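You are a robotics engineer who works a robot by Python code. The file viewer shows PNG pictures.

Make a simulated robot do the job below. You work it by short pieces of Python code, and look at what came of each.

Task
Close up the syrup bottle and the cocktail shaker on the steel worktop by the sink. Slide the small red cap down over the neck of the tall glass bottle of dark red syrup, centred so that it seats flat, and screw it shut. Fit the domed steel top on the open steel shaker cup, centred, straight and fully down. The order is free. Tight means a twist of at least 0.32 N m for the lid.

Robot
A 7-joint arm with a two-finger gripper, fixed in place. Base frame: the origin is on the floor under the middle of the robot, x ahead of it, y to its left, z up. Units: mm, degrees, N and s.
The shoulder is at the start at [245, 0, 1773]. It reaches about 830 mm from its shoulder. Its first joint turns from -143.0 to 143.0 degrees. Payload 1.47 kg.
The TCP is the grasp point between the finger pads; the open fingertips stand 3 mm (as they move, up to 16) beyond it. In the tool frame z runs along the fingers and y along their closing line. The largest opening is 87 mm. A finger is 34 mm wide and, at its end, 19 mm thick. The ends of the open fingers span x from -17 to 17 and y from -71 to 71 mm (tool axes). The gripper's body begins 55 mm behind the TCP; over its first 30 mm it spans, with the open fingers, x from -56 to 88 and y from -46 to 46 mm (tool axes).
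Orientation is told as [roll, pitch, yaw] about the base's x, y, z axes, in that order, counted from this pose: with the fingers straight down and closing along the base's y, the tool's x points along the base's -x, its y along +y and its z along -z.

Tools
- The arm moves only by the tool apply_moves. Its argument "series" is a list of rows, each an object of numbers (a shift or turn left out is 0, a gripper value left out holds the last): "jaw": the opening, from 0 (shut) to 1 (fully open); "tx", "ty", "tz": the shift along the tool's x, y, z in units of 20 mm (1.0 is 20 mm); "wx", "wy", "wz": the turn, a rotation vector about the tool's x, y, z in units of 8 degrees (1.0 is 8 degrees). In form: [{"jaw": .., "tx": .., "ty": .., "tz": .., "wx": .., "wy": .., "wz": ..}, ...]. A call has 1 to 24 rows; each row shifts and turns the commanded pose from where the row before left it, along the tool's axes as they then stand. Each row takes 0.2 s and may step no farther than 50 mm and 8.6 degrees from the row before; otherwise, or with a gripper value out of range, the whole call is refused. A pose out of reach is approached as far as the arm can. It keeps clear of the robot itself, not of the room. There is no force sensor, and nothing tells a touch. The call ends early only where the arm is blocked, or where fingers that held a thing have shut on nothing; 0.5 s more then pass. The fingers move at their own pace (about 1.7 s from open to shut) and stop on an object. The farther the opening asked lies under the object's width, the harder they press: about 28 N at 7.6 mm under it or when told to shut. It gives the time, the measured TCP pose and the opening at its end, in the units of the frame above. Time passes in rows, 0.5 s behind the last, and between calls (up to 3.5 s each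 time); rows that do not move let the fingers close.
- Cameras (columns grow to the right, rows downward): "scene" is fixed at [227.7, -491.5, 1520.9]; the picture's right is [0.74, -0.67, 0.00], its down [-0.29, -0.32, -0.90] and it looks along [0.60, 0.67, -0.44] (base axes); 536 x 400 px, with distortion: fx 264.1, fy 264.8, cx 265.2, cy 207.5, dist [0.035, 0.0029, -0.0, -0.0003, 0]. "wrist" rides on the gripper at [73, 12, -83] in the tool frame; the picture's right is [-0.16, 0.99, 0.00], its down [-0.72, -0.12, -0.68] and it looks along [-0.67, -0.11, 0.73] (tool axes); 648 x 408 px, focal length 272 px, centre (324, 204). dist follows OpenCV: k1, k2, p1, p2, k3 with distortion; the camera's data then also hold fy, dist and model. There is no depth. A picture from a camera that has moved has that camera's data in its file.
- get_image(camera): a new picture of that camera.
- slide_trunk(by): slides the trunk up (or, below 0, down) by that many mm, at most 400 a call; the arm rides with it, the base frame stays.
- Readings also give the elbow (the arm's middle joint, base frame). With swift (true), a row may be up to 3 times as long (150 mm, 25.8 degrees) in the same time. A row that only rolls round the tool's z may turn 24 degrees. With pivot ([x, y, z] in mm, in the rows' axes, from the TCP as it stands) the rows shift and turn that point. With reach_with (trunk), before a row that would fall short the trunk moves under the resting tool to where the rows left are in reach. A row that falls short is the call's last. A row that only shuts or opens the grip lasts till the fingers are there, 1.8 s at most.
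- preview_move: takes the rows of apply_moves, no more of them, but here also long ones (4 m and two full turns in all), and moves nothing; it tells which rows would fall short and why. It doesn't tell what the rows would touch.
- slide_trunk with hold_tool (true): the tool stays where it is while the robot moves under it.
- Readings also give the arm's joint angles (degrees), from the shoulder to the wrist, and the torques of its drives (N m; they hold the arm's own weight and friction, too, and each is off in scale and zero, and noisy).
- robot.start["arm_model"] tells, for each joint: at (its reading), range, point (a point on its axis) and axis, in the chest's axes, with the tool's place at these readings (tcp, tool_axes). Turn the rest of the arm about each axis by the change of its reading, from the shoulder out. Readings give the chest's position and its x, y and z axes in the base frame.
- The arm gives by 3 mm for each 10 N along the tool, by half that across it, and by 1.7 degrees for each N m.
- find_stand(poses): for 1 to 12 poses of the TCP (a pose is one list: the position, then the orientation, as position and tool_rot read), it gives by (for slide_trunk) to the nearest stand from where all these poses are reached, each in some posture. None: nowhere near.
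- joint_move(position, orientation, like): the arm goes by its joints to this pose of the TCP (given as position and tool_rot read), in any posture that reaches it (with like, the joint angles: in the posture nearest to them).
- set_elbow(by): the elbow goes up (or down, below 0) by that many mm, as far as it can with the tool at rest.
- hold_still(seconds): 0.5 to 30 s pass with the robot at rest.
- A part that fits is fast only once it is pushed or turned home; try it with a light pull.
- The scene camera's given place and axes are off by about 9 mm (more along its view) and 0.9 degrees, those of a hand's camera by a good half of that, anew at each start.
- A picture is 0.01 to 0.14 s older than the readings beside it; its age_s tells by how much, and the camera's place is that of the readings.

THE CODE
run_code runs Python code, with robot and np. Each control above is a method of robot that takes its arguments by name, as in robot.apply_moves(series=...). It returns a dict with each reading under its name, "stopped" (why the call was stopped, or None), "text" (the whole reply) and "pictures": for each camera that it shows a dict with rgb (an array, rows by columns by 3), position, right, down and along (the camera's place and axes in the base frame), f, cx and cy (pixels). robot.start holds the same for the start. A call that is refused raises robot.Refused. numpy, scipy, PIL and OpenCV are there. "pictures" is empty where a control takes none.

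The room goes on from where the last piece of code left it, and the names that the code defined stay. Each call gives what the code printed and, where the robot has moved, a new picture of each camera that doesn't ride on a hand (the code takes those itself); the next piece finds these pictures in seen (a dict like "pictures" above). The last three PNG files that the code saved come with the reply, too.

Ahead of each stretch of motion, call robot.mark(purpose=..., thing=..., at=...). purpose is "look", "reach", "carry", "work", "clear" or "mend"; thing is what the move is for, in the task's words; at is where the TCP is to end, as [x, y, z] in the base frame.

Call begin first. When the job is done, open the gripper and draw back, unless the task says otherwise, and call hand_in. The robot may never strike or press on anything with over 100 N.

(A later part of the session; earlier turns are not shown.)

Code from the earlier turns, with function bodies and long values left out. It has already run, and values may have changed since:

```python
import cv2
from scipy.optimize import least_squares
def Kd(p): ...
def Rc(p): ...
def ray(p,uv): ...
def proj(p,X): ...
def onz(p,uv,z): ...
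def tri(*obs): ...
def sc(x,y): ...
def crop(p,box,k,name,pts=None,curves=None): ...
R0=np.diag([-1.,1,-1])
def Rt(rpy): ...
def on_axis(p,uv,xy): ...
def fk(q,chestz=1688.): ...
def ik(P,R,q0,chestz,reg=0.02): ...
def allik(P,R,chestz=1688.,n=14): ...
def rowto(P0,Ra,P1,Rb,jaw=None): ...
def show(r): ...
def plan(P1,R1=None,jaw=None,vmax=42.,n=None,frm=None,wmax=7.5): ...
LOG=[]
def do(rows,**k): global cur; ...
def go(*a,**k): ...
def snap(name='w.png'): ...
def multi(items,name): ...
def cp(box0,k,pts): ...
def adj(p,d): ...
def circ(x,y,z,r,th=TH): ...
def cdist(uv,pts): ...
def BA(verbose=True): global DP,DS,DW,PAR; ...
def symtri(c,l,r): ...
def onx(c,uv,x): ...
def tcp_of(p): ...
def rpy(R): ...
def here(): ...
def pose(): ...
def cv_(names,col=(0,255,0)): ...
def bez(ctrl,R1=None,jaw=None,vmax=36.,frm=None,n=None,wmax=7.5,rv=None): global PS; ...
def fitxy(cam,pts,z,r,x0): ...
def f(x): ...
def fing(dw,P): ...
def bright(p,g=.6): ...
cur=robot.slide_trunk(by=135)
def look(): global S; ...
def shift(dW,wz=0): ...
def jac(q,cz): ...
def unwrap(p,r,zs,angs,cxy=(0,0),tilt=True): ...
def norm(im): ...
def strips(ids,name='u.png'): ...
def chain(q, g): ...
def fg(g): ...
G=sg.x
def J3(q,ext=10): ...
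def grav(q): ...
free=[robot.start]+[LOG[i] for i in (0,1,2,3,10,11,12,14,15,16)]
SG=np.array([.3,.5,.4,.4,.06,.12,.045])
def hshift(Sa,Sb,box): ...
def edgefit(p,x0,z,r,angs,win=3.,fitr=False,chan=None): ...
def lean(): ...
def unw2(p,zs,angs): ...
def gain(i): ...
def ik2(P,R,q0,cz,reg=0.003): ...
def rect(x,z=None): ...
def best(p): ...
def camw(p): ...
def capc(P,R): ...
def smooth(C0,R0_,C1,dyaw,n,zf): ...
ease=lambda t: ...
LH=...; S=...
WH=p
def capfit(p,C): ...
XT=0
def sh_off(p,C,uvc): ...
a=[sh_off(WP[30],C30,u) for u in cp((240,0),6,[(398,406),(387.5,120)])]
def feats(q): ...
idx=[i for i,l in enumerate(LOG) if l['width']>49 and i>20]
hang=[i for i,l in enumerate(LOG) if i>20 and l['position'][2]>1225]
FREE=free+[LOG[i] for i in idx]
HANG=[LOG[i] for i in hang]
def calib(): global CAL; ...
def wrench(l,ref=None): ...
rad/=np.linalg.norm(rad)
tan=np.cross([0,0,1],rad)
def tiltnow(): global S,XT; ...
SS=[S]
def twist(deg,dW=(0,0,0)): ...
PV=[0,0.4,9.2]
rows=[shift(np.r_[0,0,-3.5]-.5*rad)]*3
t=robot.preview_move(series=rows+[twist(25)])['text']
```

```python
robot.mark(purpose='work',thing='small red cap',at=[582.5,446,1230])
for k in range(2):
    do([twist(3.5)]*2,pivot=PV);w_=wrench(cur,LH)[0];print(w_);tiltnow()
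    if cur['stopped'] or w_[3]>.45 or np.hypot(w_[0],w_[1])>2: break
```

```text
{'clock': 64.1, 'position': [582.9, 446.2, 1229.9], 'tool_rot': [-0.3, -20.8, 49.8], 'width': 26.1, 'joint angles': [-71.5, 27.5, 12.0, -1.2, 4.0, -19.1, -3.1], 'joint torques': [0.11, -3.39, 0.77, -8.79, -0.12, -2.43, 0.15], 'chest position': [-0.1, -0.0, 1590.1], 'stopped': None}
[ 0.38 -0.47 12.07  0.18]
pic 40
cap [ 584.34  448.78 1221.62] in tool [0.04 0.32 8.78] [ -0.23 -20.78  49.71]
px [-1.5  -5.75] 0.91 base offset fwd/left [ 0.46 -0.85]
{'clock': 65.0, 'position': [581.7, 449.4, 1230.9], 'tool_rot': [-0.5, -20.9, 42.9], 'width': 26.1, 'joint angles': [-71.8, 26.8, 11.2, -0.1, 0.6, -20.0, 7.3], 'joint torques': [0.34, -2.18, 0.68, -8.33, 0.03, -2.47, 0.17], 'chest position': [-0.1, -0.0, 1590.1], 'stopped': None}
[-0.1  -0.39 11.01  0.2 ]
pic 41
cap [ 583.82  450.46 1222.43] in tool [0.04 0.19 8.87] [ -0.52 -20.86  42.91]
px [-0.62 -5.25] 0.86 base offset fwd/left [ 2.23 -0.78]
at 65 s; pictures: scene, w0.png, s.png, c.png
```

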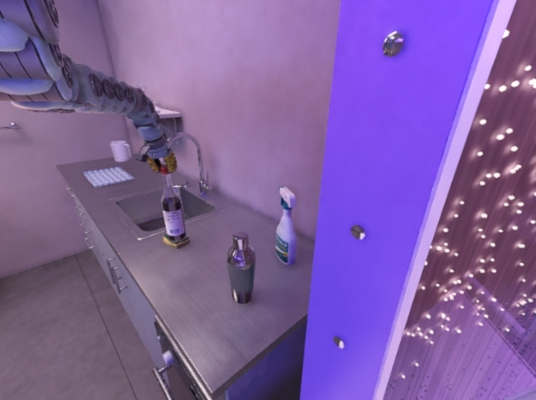

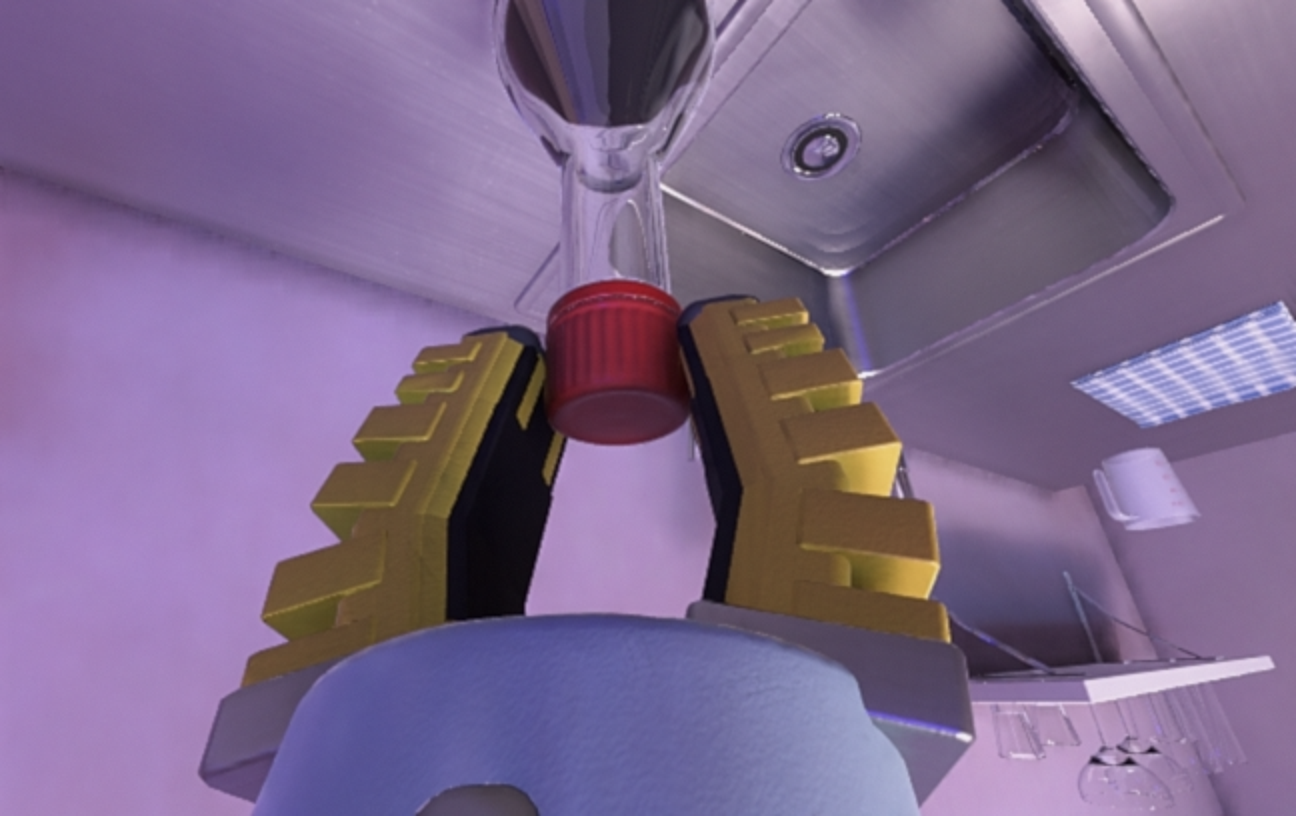

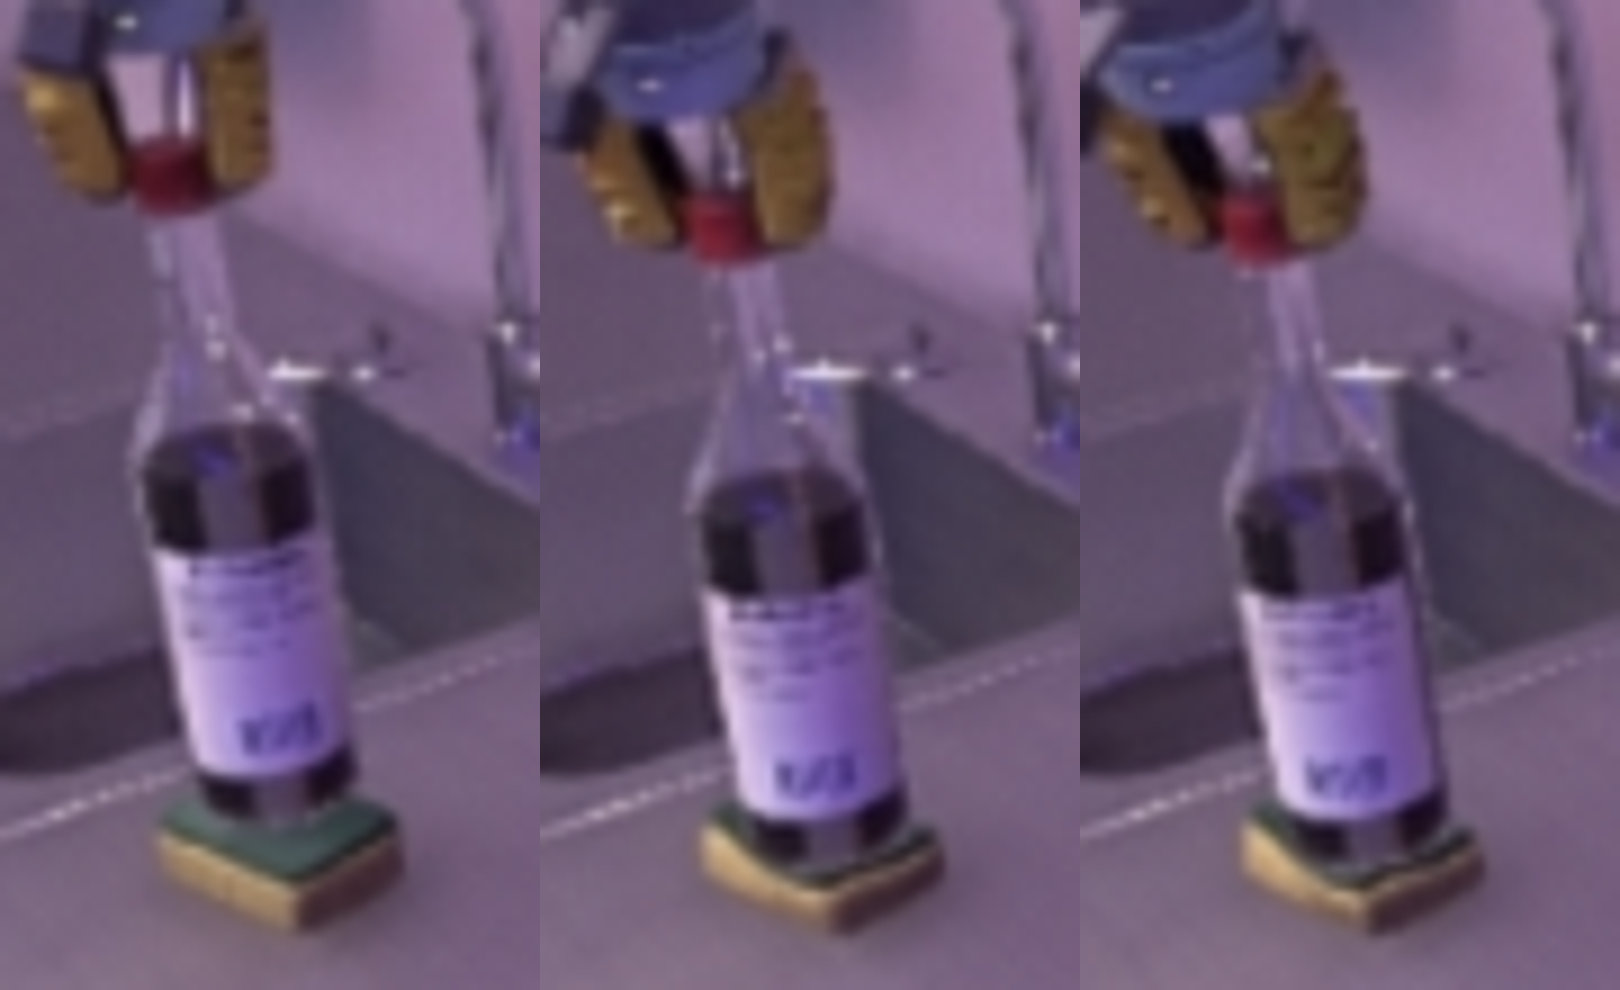

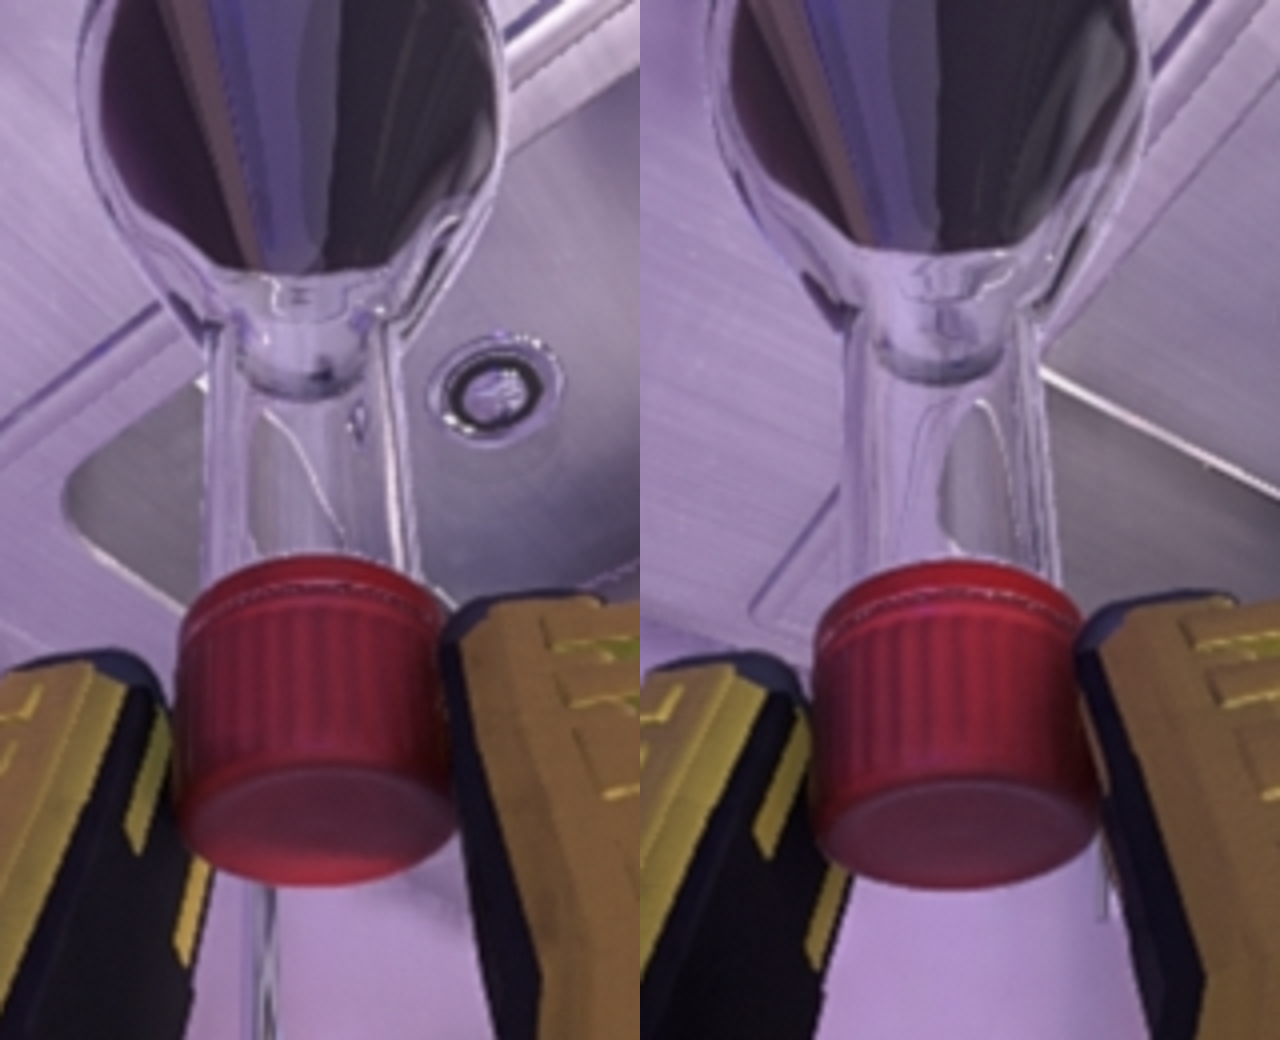

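```python
rows=[twist(3,np.r_[0,0,-2.7]-.45*rad)]*3
t=robot.preview_move(series=rows+[twist(15)])['text'];print(t)
if t.startswith('every'):
    robot.mark(purpose='work',thing='small red cap',at=[582,448,1228])
    do(rows,pivot=PV);w_=wrench(cur,LH)[0];print(w_);tiltnow()
multi([(s_,(155,205,197,255),9) for s_ in (SS[3],SS[-3],SS[-2],SS[-1])],'b.png')
```

```text
would fall short: row 4 (row 4: the arm can't take that pose from this posture; short by 1.0 mm and 14.0 degrees; the last pose is in reach with the trunk moved by -50.0 mm; with reach_with the robot looks for a place from which the rows are in reach)
at 65 s; pictures: scene, b.png
```

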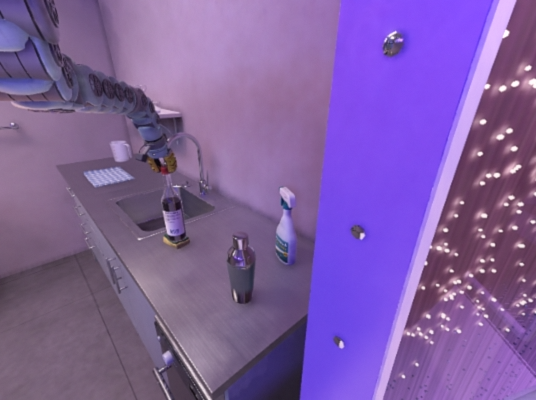

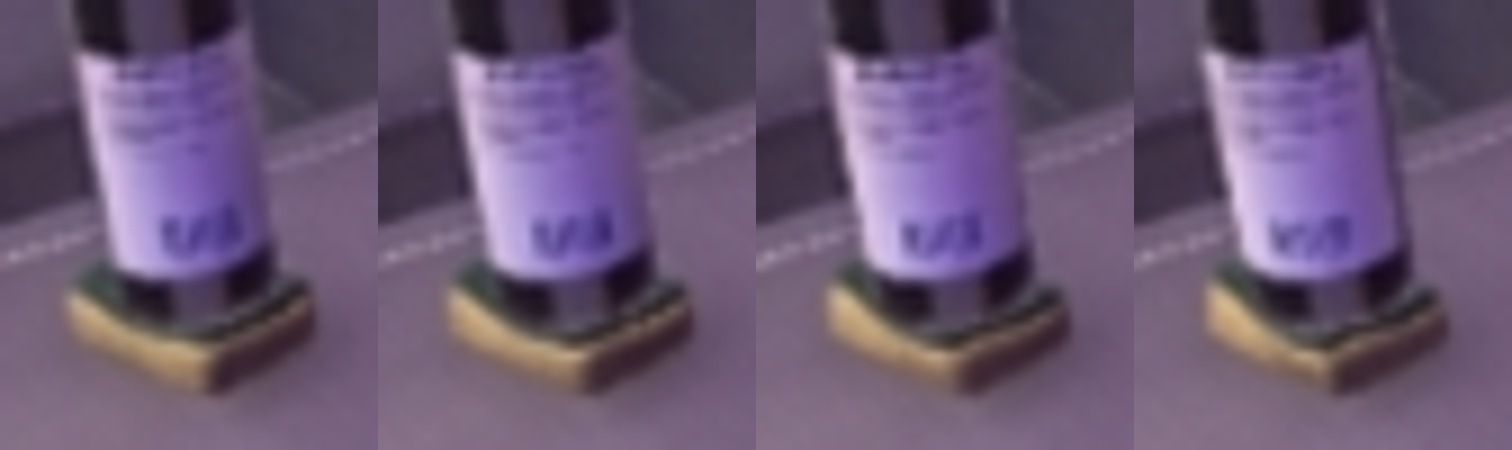

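```python
for cz in (1550,1530,1510):
  for yaw in (30,20,10,0):
    Rq=Rt([0,-19.9,yaw]);q,e=ik2(np.array([580,444,1196.])-Rq@[0,0,9],Rq,np.array([-70,28,8,0,-5,-22,20.]),cz,0.0005);print(cz,yaw,q.round(1),round(e,1))
robot.mark(purpose='work',thing='small red cap',at=[582,448,1230])
cur=robot.slide_trunk(by=-60,hold_tool=True);show(cur);LOG.append({k:v for k,v in cur.items() if k!='pictures'});print(wrench(cur,LH)[0]);tiltnow()
```

```text
1550 30 [-75.3  27.5  12.4  -0.1  -4.3 -21.4  22.4] 0.0
1550 20 [-65.7  27.2   5.    0.6 -10.9 -22.7  38.7] 0.0
1550 10 [-58.7  27.7  -0.6   0.  -16.2 -23.6  53.6] 7.0
1550 0 [-59.5  27.8  -0.7   0.1 -18.2 -24.8  64.4] 17.2
1530 30 [-79.5  27.7  15.3   0.8  -3.3 -22.8  20.4] 0.0
1530 20 [-73.1  27.7  10.    1.   -9.  -23.7  35.2] 0.0
1530 10 [-58.7  28.5  -0.6   0.  -15.9 -24.4  52.9] 2.8
1530 0 [-59.5  28.6  -0.8   0.1 -17.9 -25.6  63.7] 13.2
1510 30 [-80.8  26.9  16.3   3.4  -1.5 -25.6  19.5] 0.0
1510 20 [-77.3  28.7  12.9   0.9  -9.  -24.4  33.2] 0.0
1510 10 [-63.2  29.    2.4   0.5 -14.9 -25.4  50.3] 0.0
1510 0 [-59.5  29.4  -0.8   0.1 -17.7 -26.4  63. ] 9.9
{'clock': 66.6, 'position': [581.2, 447.1, 1230.5], 'tool_rot': [-0.4, -20.9, 43.0], 'width': 26.1, 'joint angles': [-81.9, 26.6, 18.3, 4.0, 4.4, -25.6, 3.9], 'joint torques': [0.53, -3.37, 0.62, -8.57, -0.15, -3.03, 0.2], 'chest position': [0.2, 1.1, 1529.1], 'stopped': None}
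[-0.63 -0.56 11.51  0.24]
pic 42
cap [ 582.84  449.14 1222.47] in tool [0.03 0.21 8.87] [ -0.39 -20.86  42.89]
px [-2.62 -5.88] 0.86 base offset fwd/left [ 0.43 -3.38]
at 67 s; pictures: scene, w0.png, s.png, c.png
```

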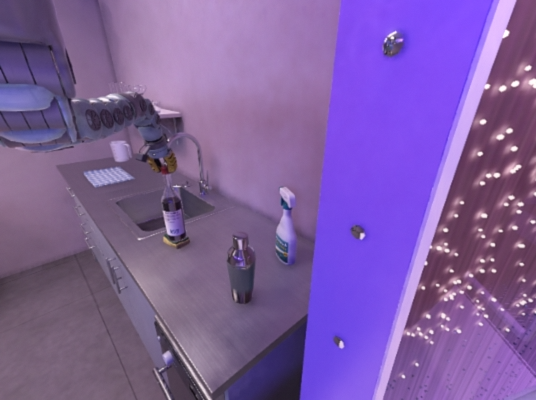

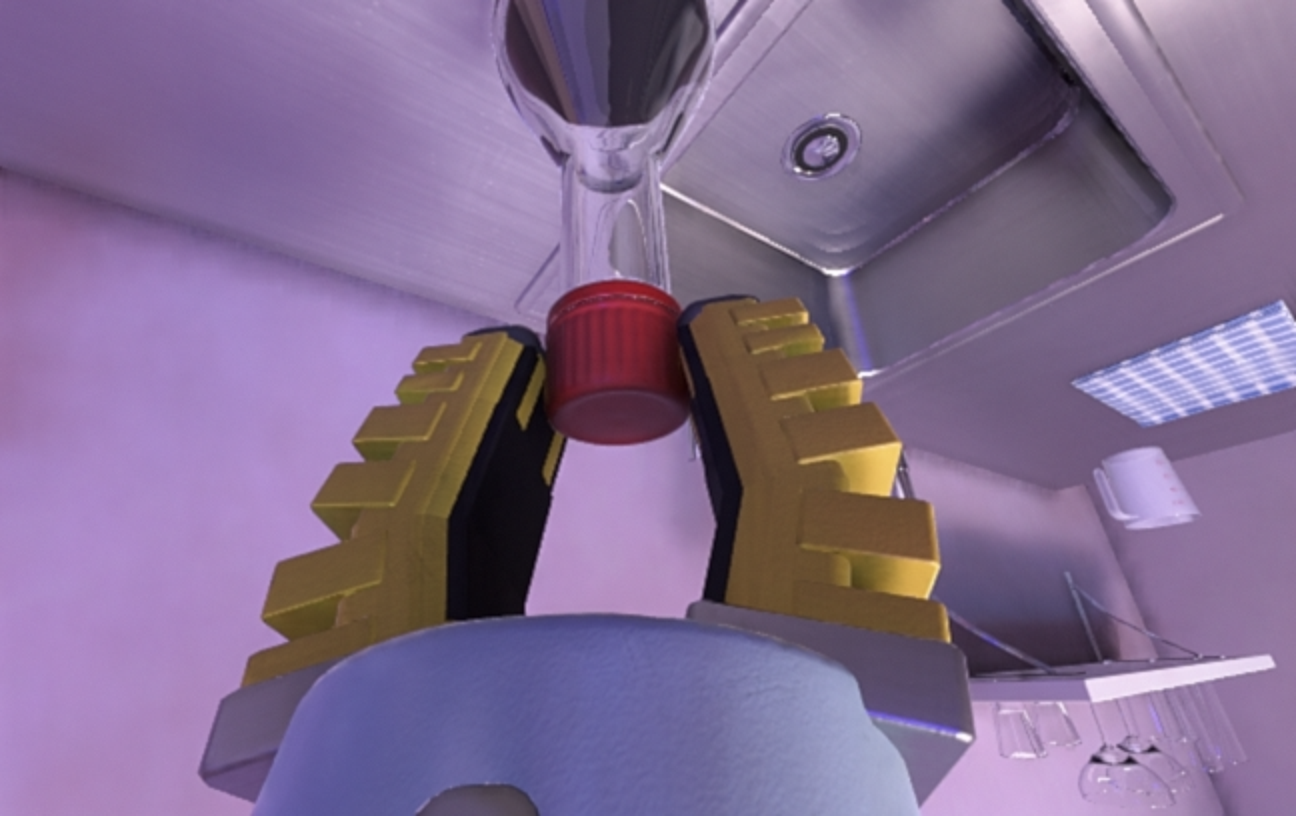

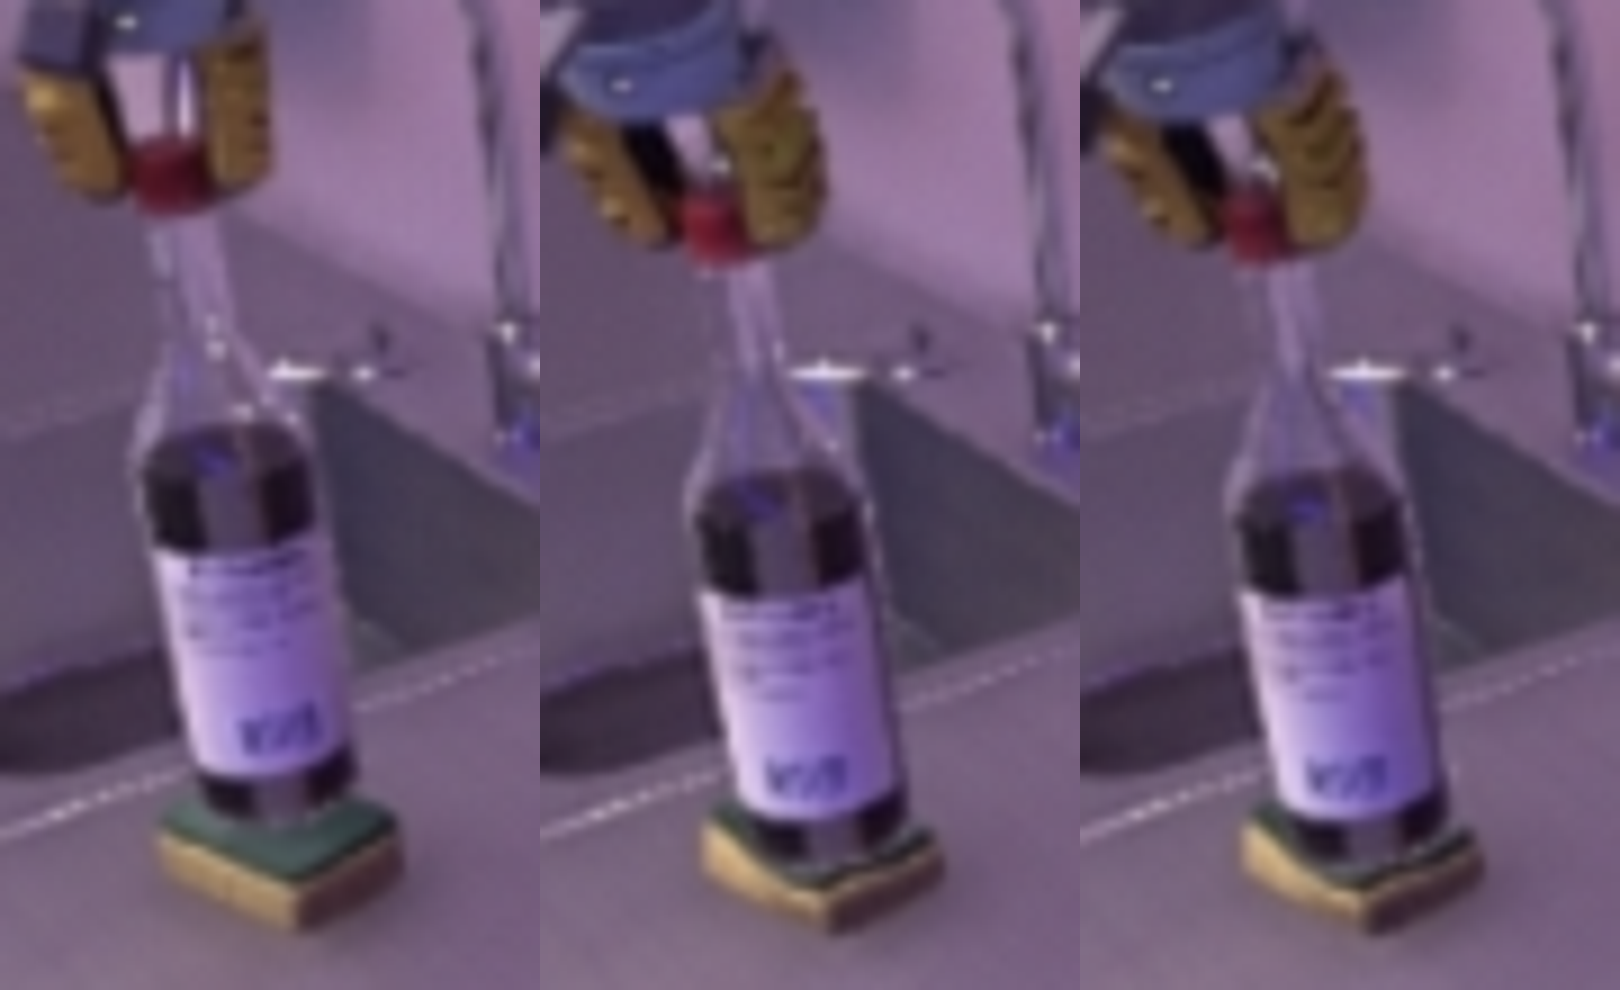

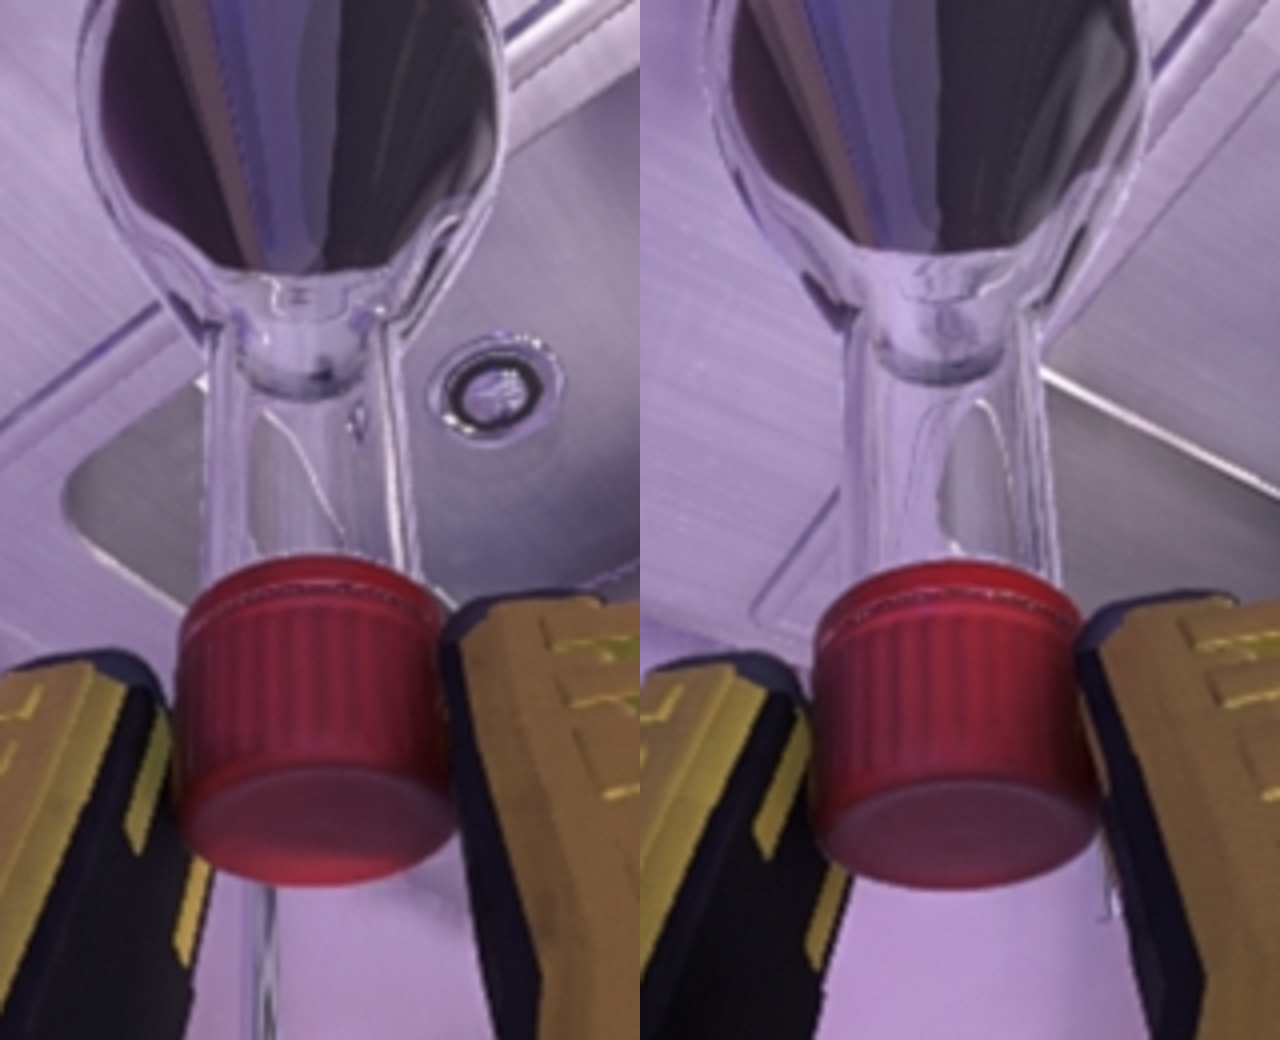

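```python
rows=[twist(1.5,np.r_[0,0,-4]-.2*rad+.2*tan)]*2+[twist(3)]*2
t=robot.preview_move(series=rows+[twist(12)])['text'];print(t)
if t.startswith('every'):
    robot.mark(purpose='work',thing='small red cap',at=[582,448,1228])
    do(rows,pivot=PV);w_=wrench(cur,LH)[0];print(w_);tiltnow()
multi([(s_,(155,205,197,255),9) for s_ in (SS[3],SS[-4],SS[-2],SS[-1])],'b.png')
```

```text
every row is in reach
{'clock': 67.6, 'position': [582.7, 449.6, 1227.2], 'tool_rot': [-0.4, -21.1, 34.1], 'width': 27.5, 'joint angles': [-80.7, 27.5, 16.3, 2.5, -1.7, -24.4, 15.2], 'joint torques': [0.28, -13.16, 0.85, -17.09, 0.2, -5.17, 0.29], 'chest position': [0.5, 1.3, 1529.2], 'stopped': None}
[-0.78 -0.56 18.63  0.34]
pic 43
cap [ 584.52  451.28 1218.61] in tool [0.03 0.1  8.31] [ -0.36 -21.06  34.05]
px [-1.88 -6.25] 0.82 base offset fwd/left [ 0.68 -1.36]
at 68 s; pictures: scene, s.png, c.png, b.png
```

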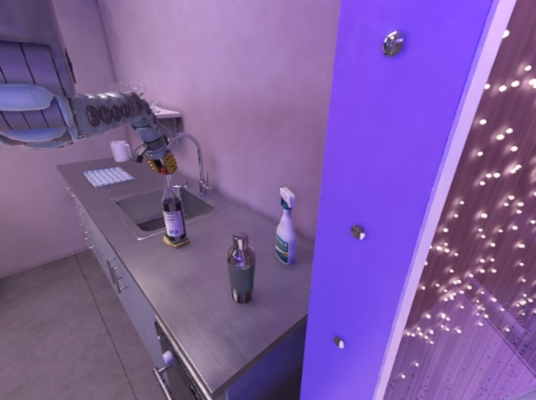

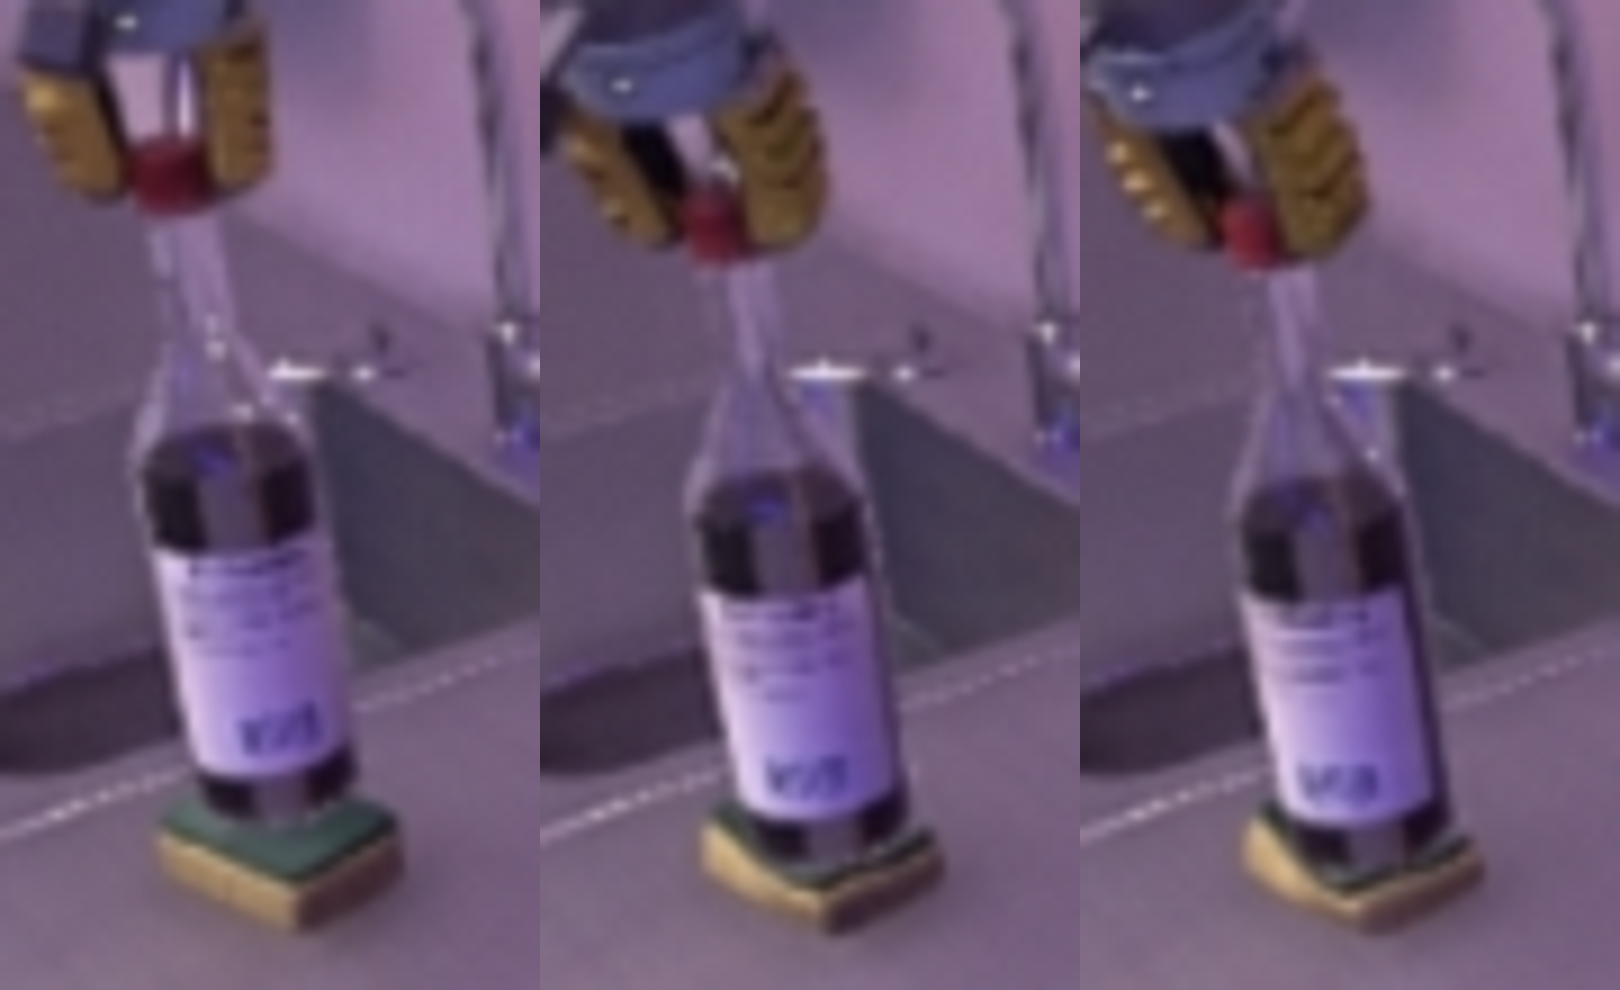

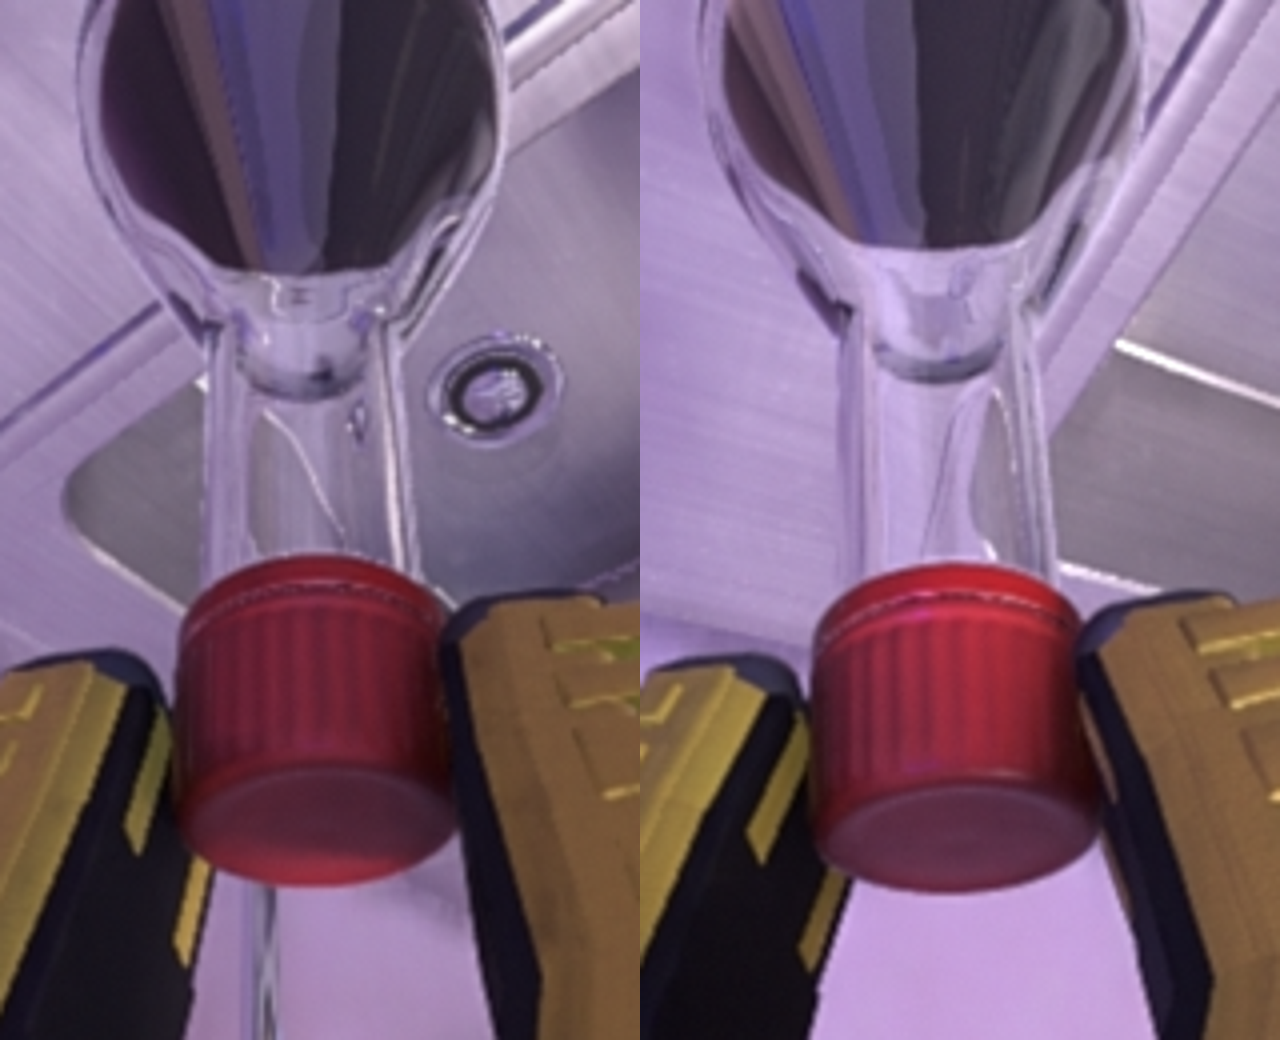

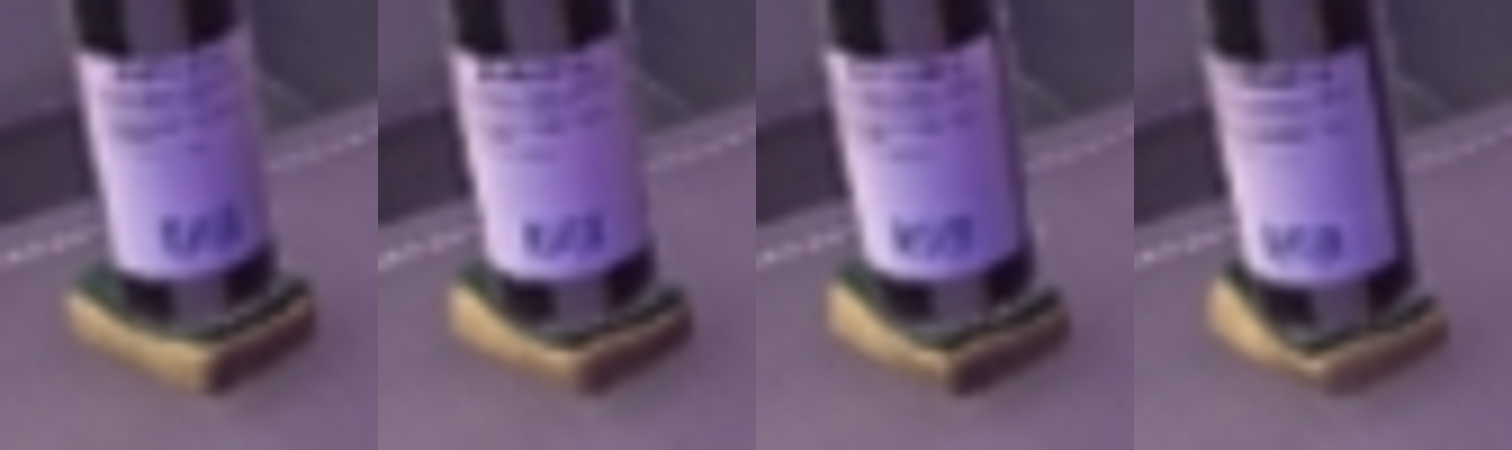

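```python
robot.mark(purpose='work',thing='small red cap',at=[582,449,1226])
for k in range(2):
    rows=[twist(4,np.r_[0,0,-1.]+.1*tan)]*2
    t=robot.preview_move(series=rows)['text'];print(t)
    if not t.startswith('every'): break
    do(rows,pivot=PV);w_=wrench(cur,LH)[0];print(w_);tiltnow()
    if cur['stopped'] or w_[3]>.5 or np.hypot(w_[0],w_[1])>2.2 or cur['width']>31: break
multi([(s_,(155,205,197,255),9) for s_ in (SS[3],SS[-3],SS[-2],SS[-1])],'b.png')
```

```text
every row is in reach
{'clock': 68.5, 'position': [580.0, 451.1, 1226.1], 'tool_rot': [-0.3, -21.4, 26.2], 'width': 28.3, 'joint angles': [-77.8, 28.0, 13.4, 1.9, -6.8, -24.3, 26.6], 'joint torques': [0.75, -14.49, 0.79, -18.85, 0.38, -5.48, 0.33], 'chest position': [0.5, 1.3, 1529.1], 'stopped': None}
[-1.05 -0.87 19.37  0.37]
pic 44
cap [ 583.28  452.03 1218.86] in tool [0.04 0.14 7.84] [ -0.24 -21.39  26.09]
px [-4.   -6.12] 0.78 base offset fwd/left [ 1.81 -4.46]
every row is in reach
{'clock': 70.0, 'position': [581.3, 452.0, 1224.2], 'tool_rot': [-0.4, -21.3, 18.1], 'width': 30.3, 'joint angles': [-57.5, 27.4, -1.3, 2.8, -14.9, -26.0, 43.0], 'joint torques': [0.24, -9.66, 0.51, -32.3, 0.63, -2.41, 0.23], 'chest position': [0.7, 0.9, 1531.6], 'stopped': None}
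[ 2.4  -0.56 17.99  0.25]
pic 45
cap [ 582.73  451.91 1218.17] in tool [-0.38  0.03  6.65] [ -0.31 -21.19  18.04]
px [-3.62 -4.  ] 0.73 base offset fwd/left [ 2.66 -4.31]
at 70 s; pictures: scene, s.png, c.png, b.png
```

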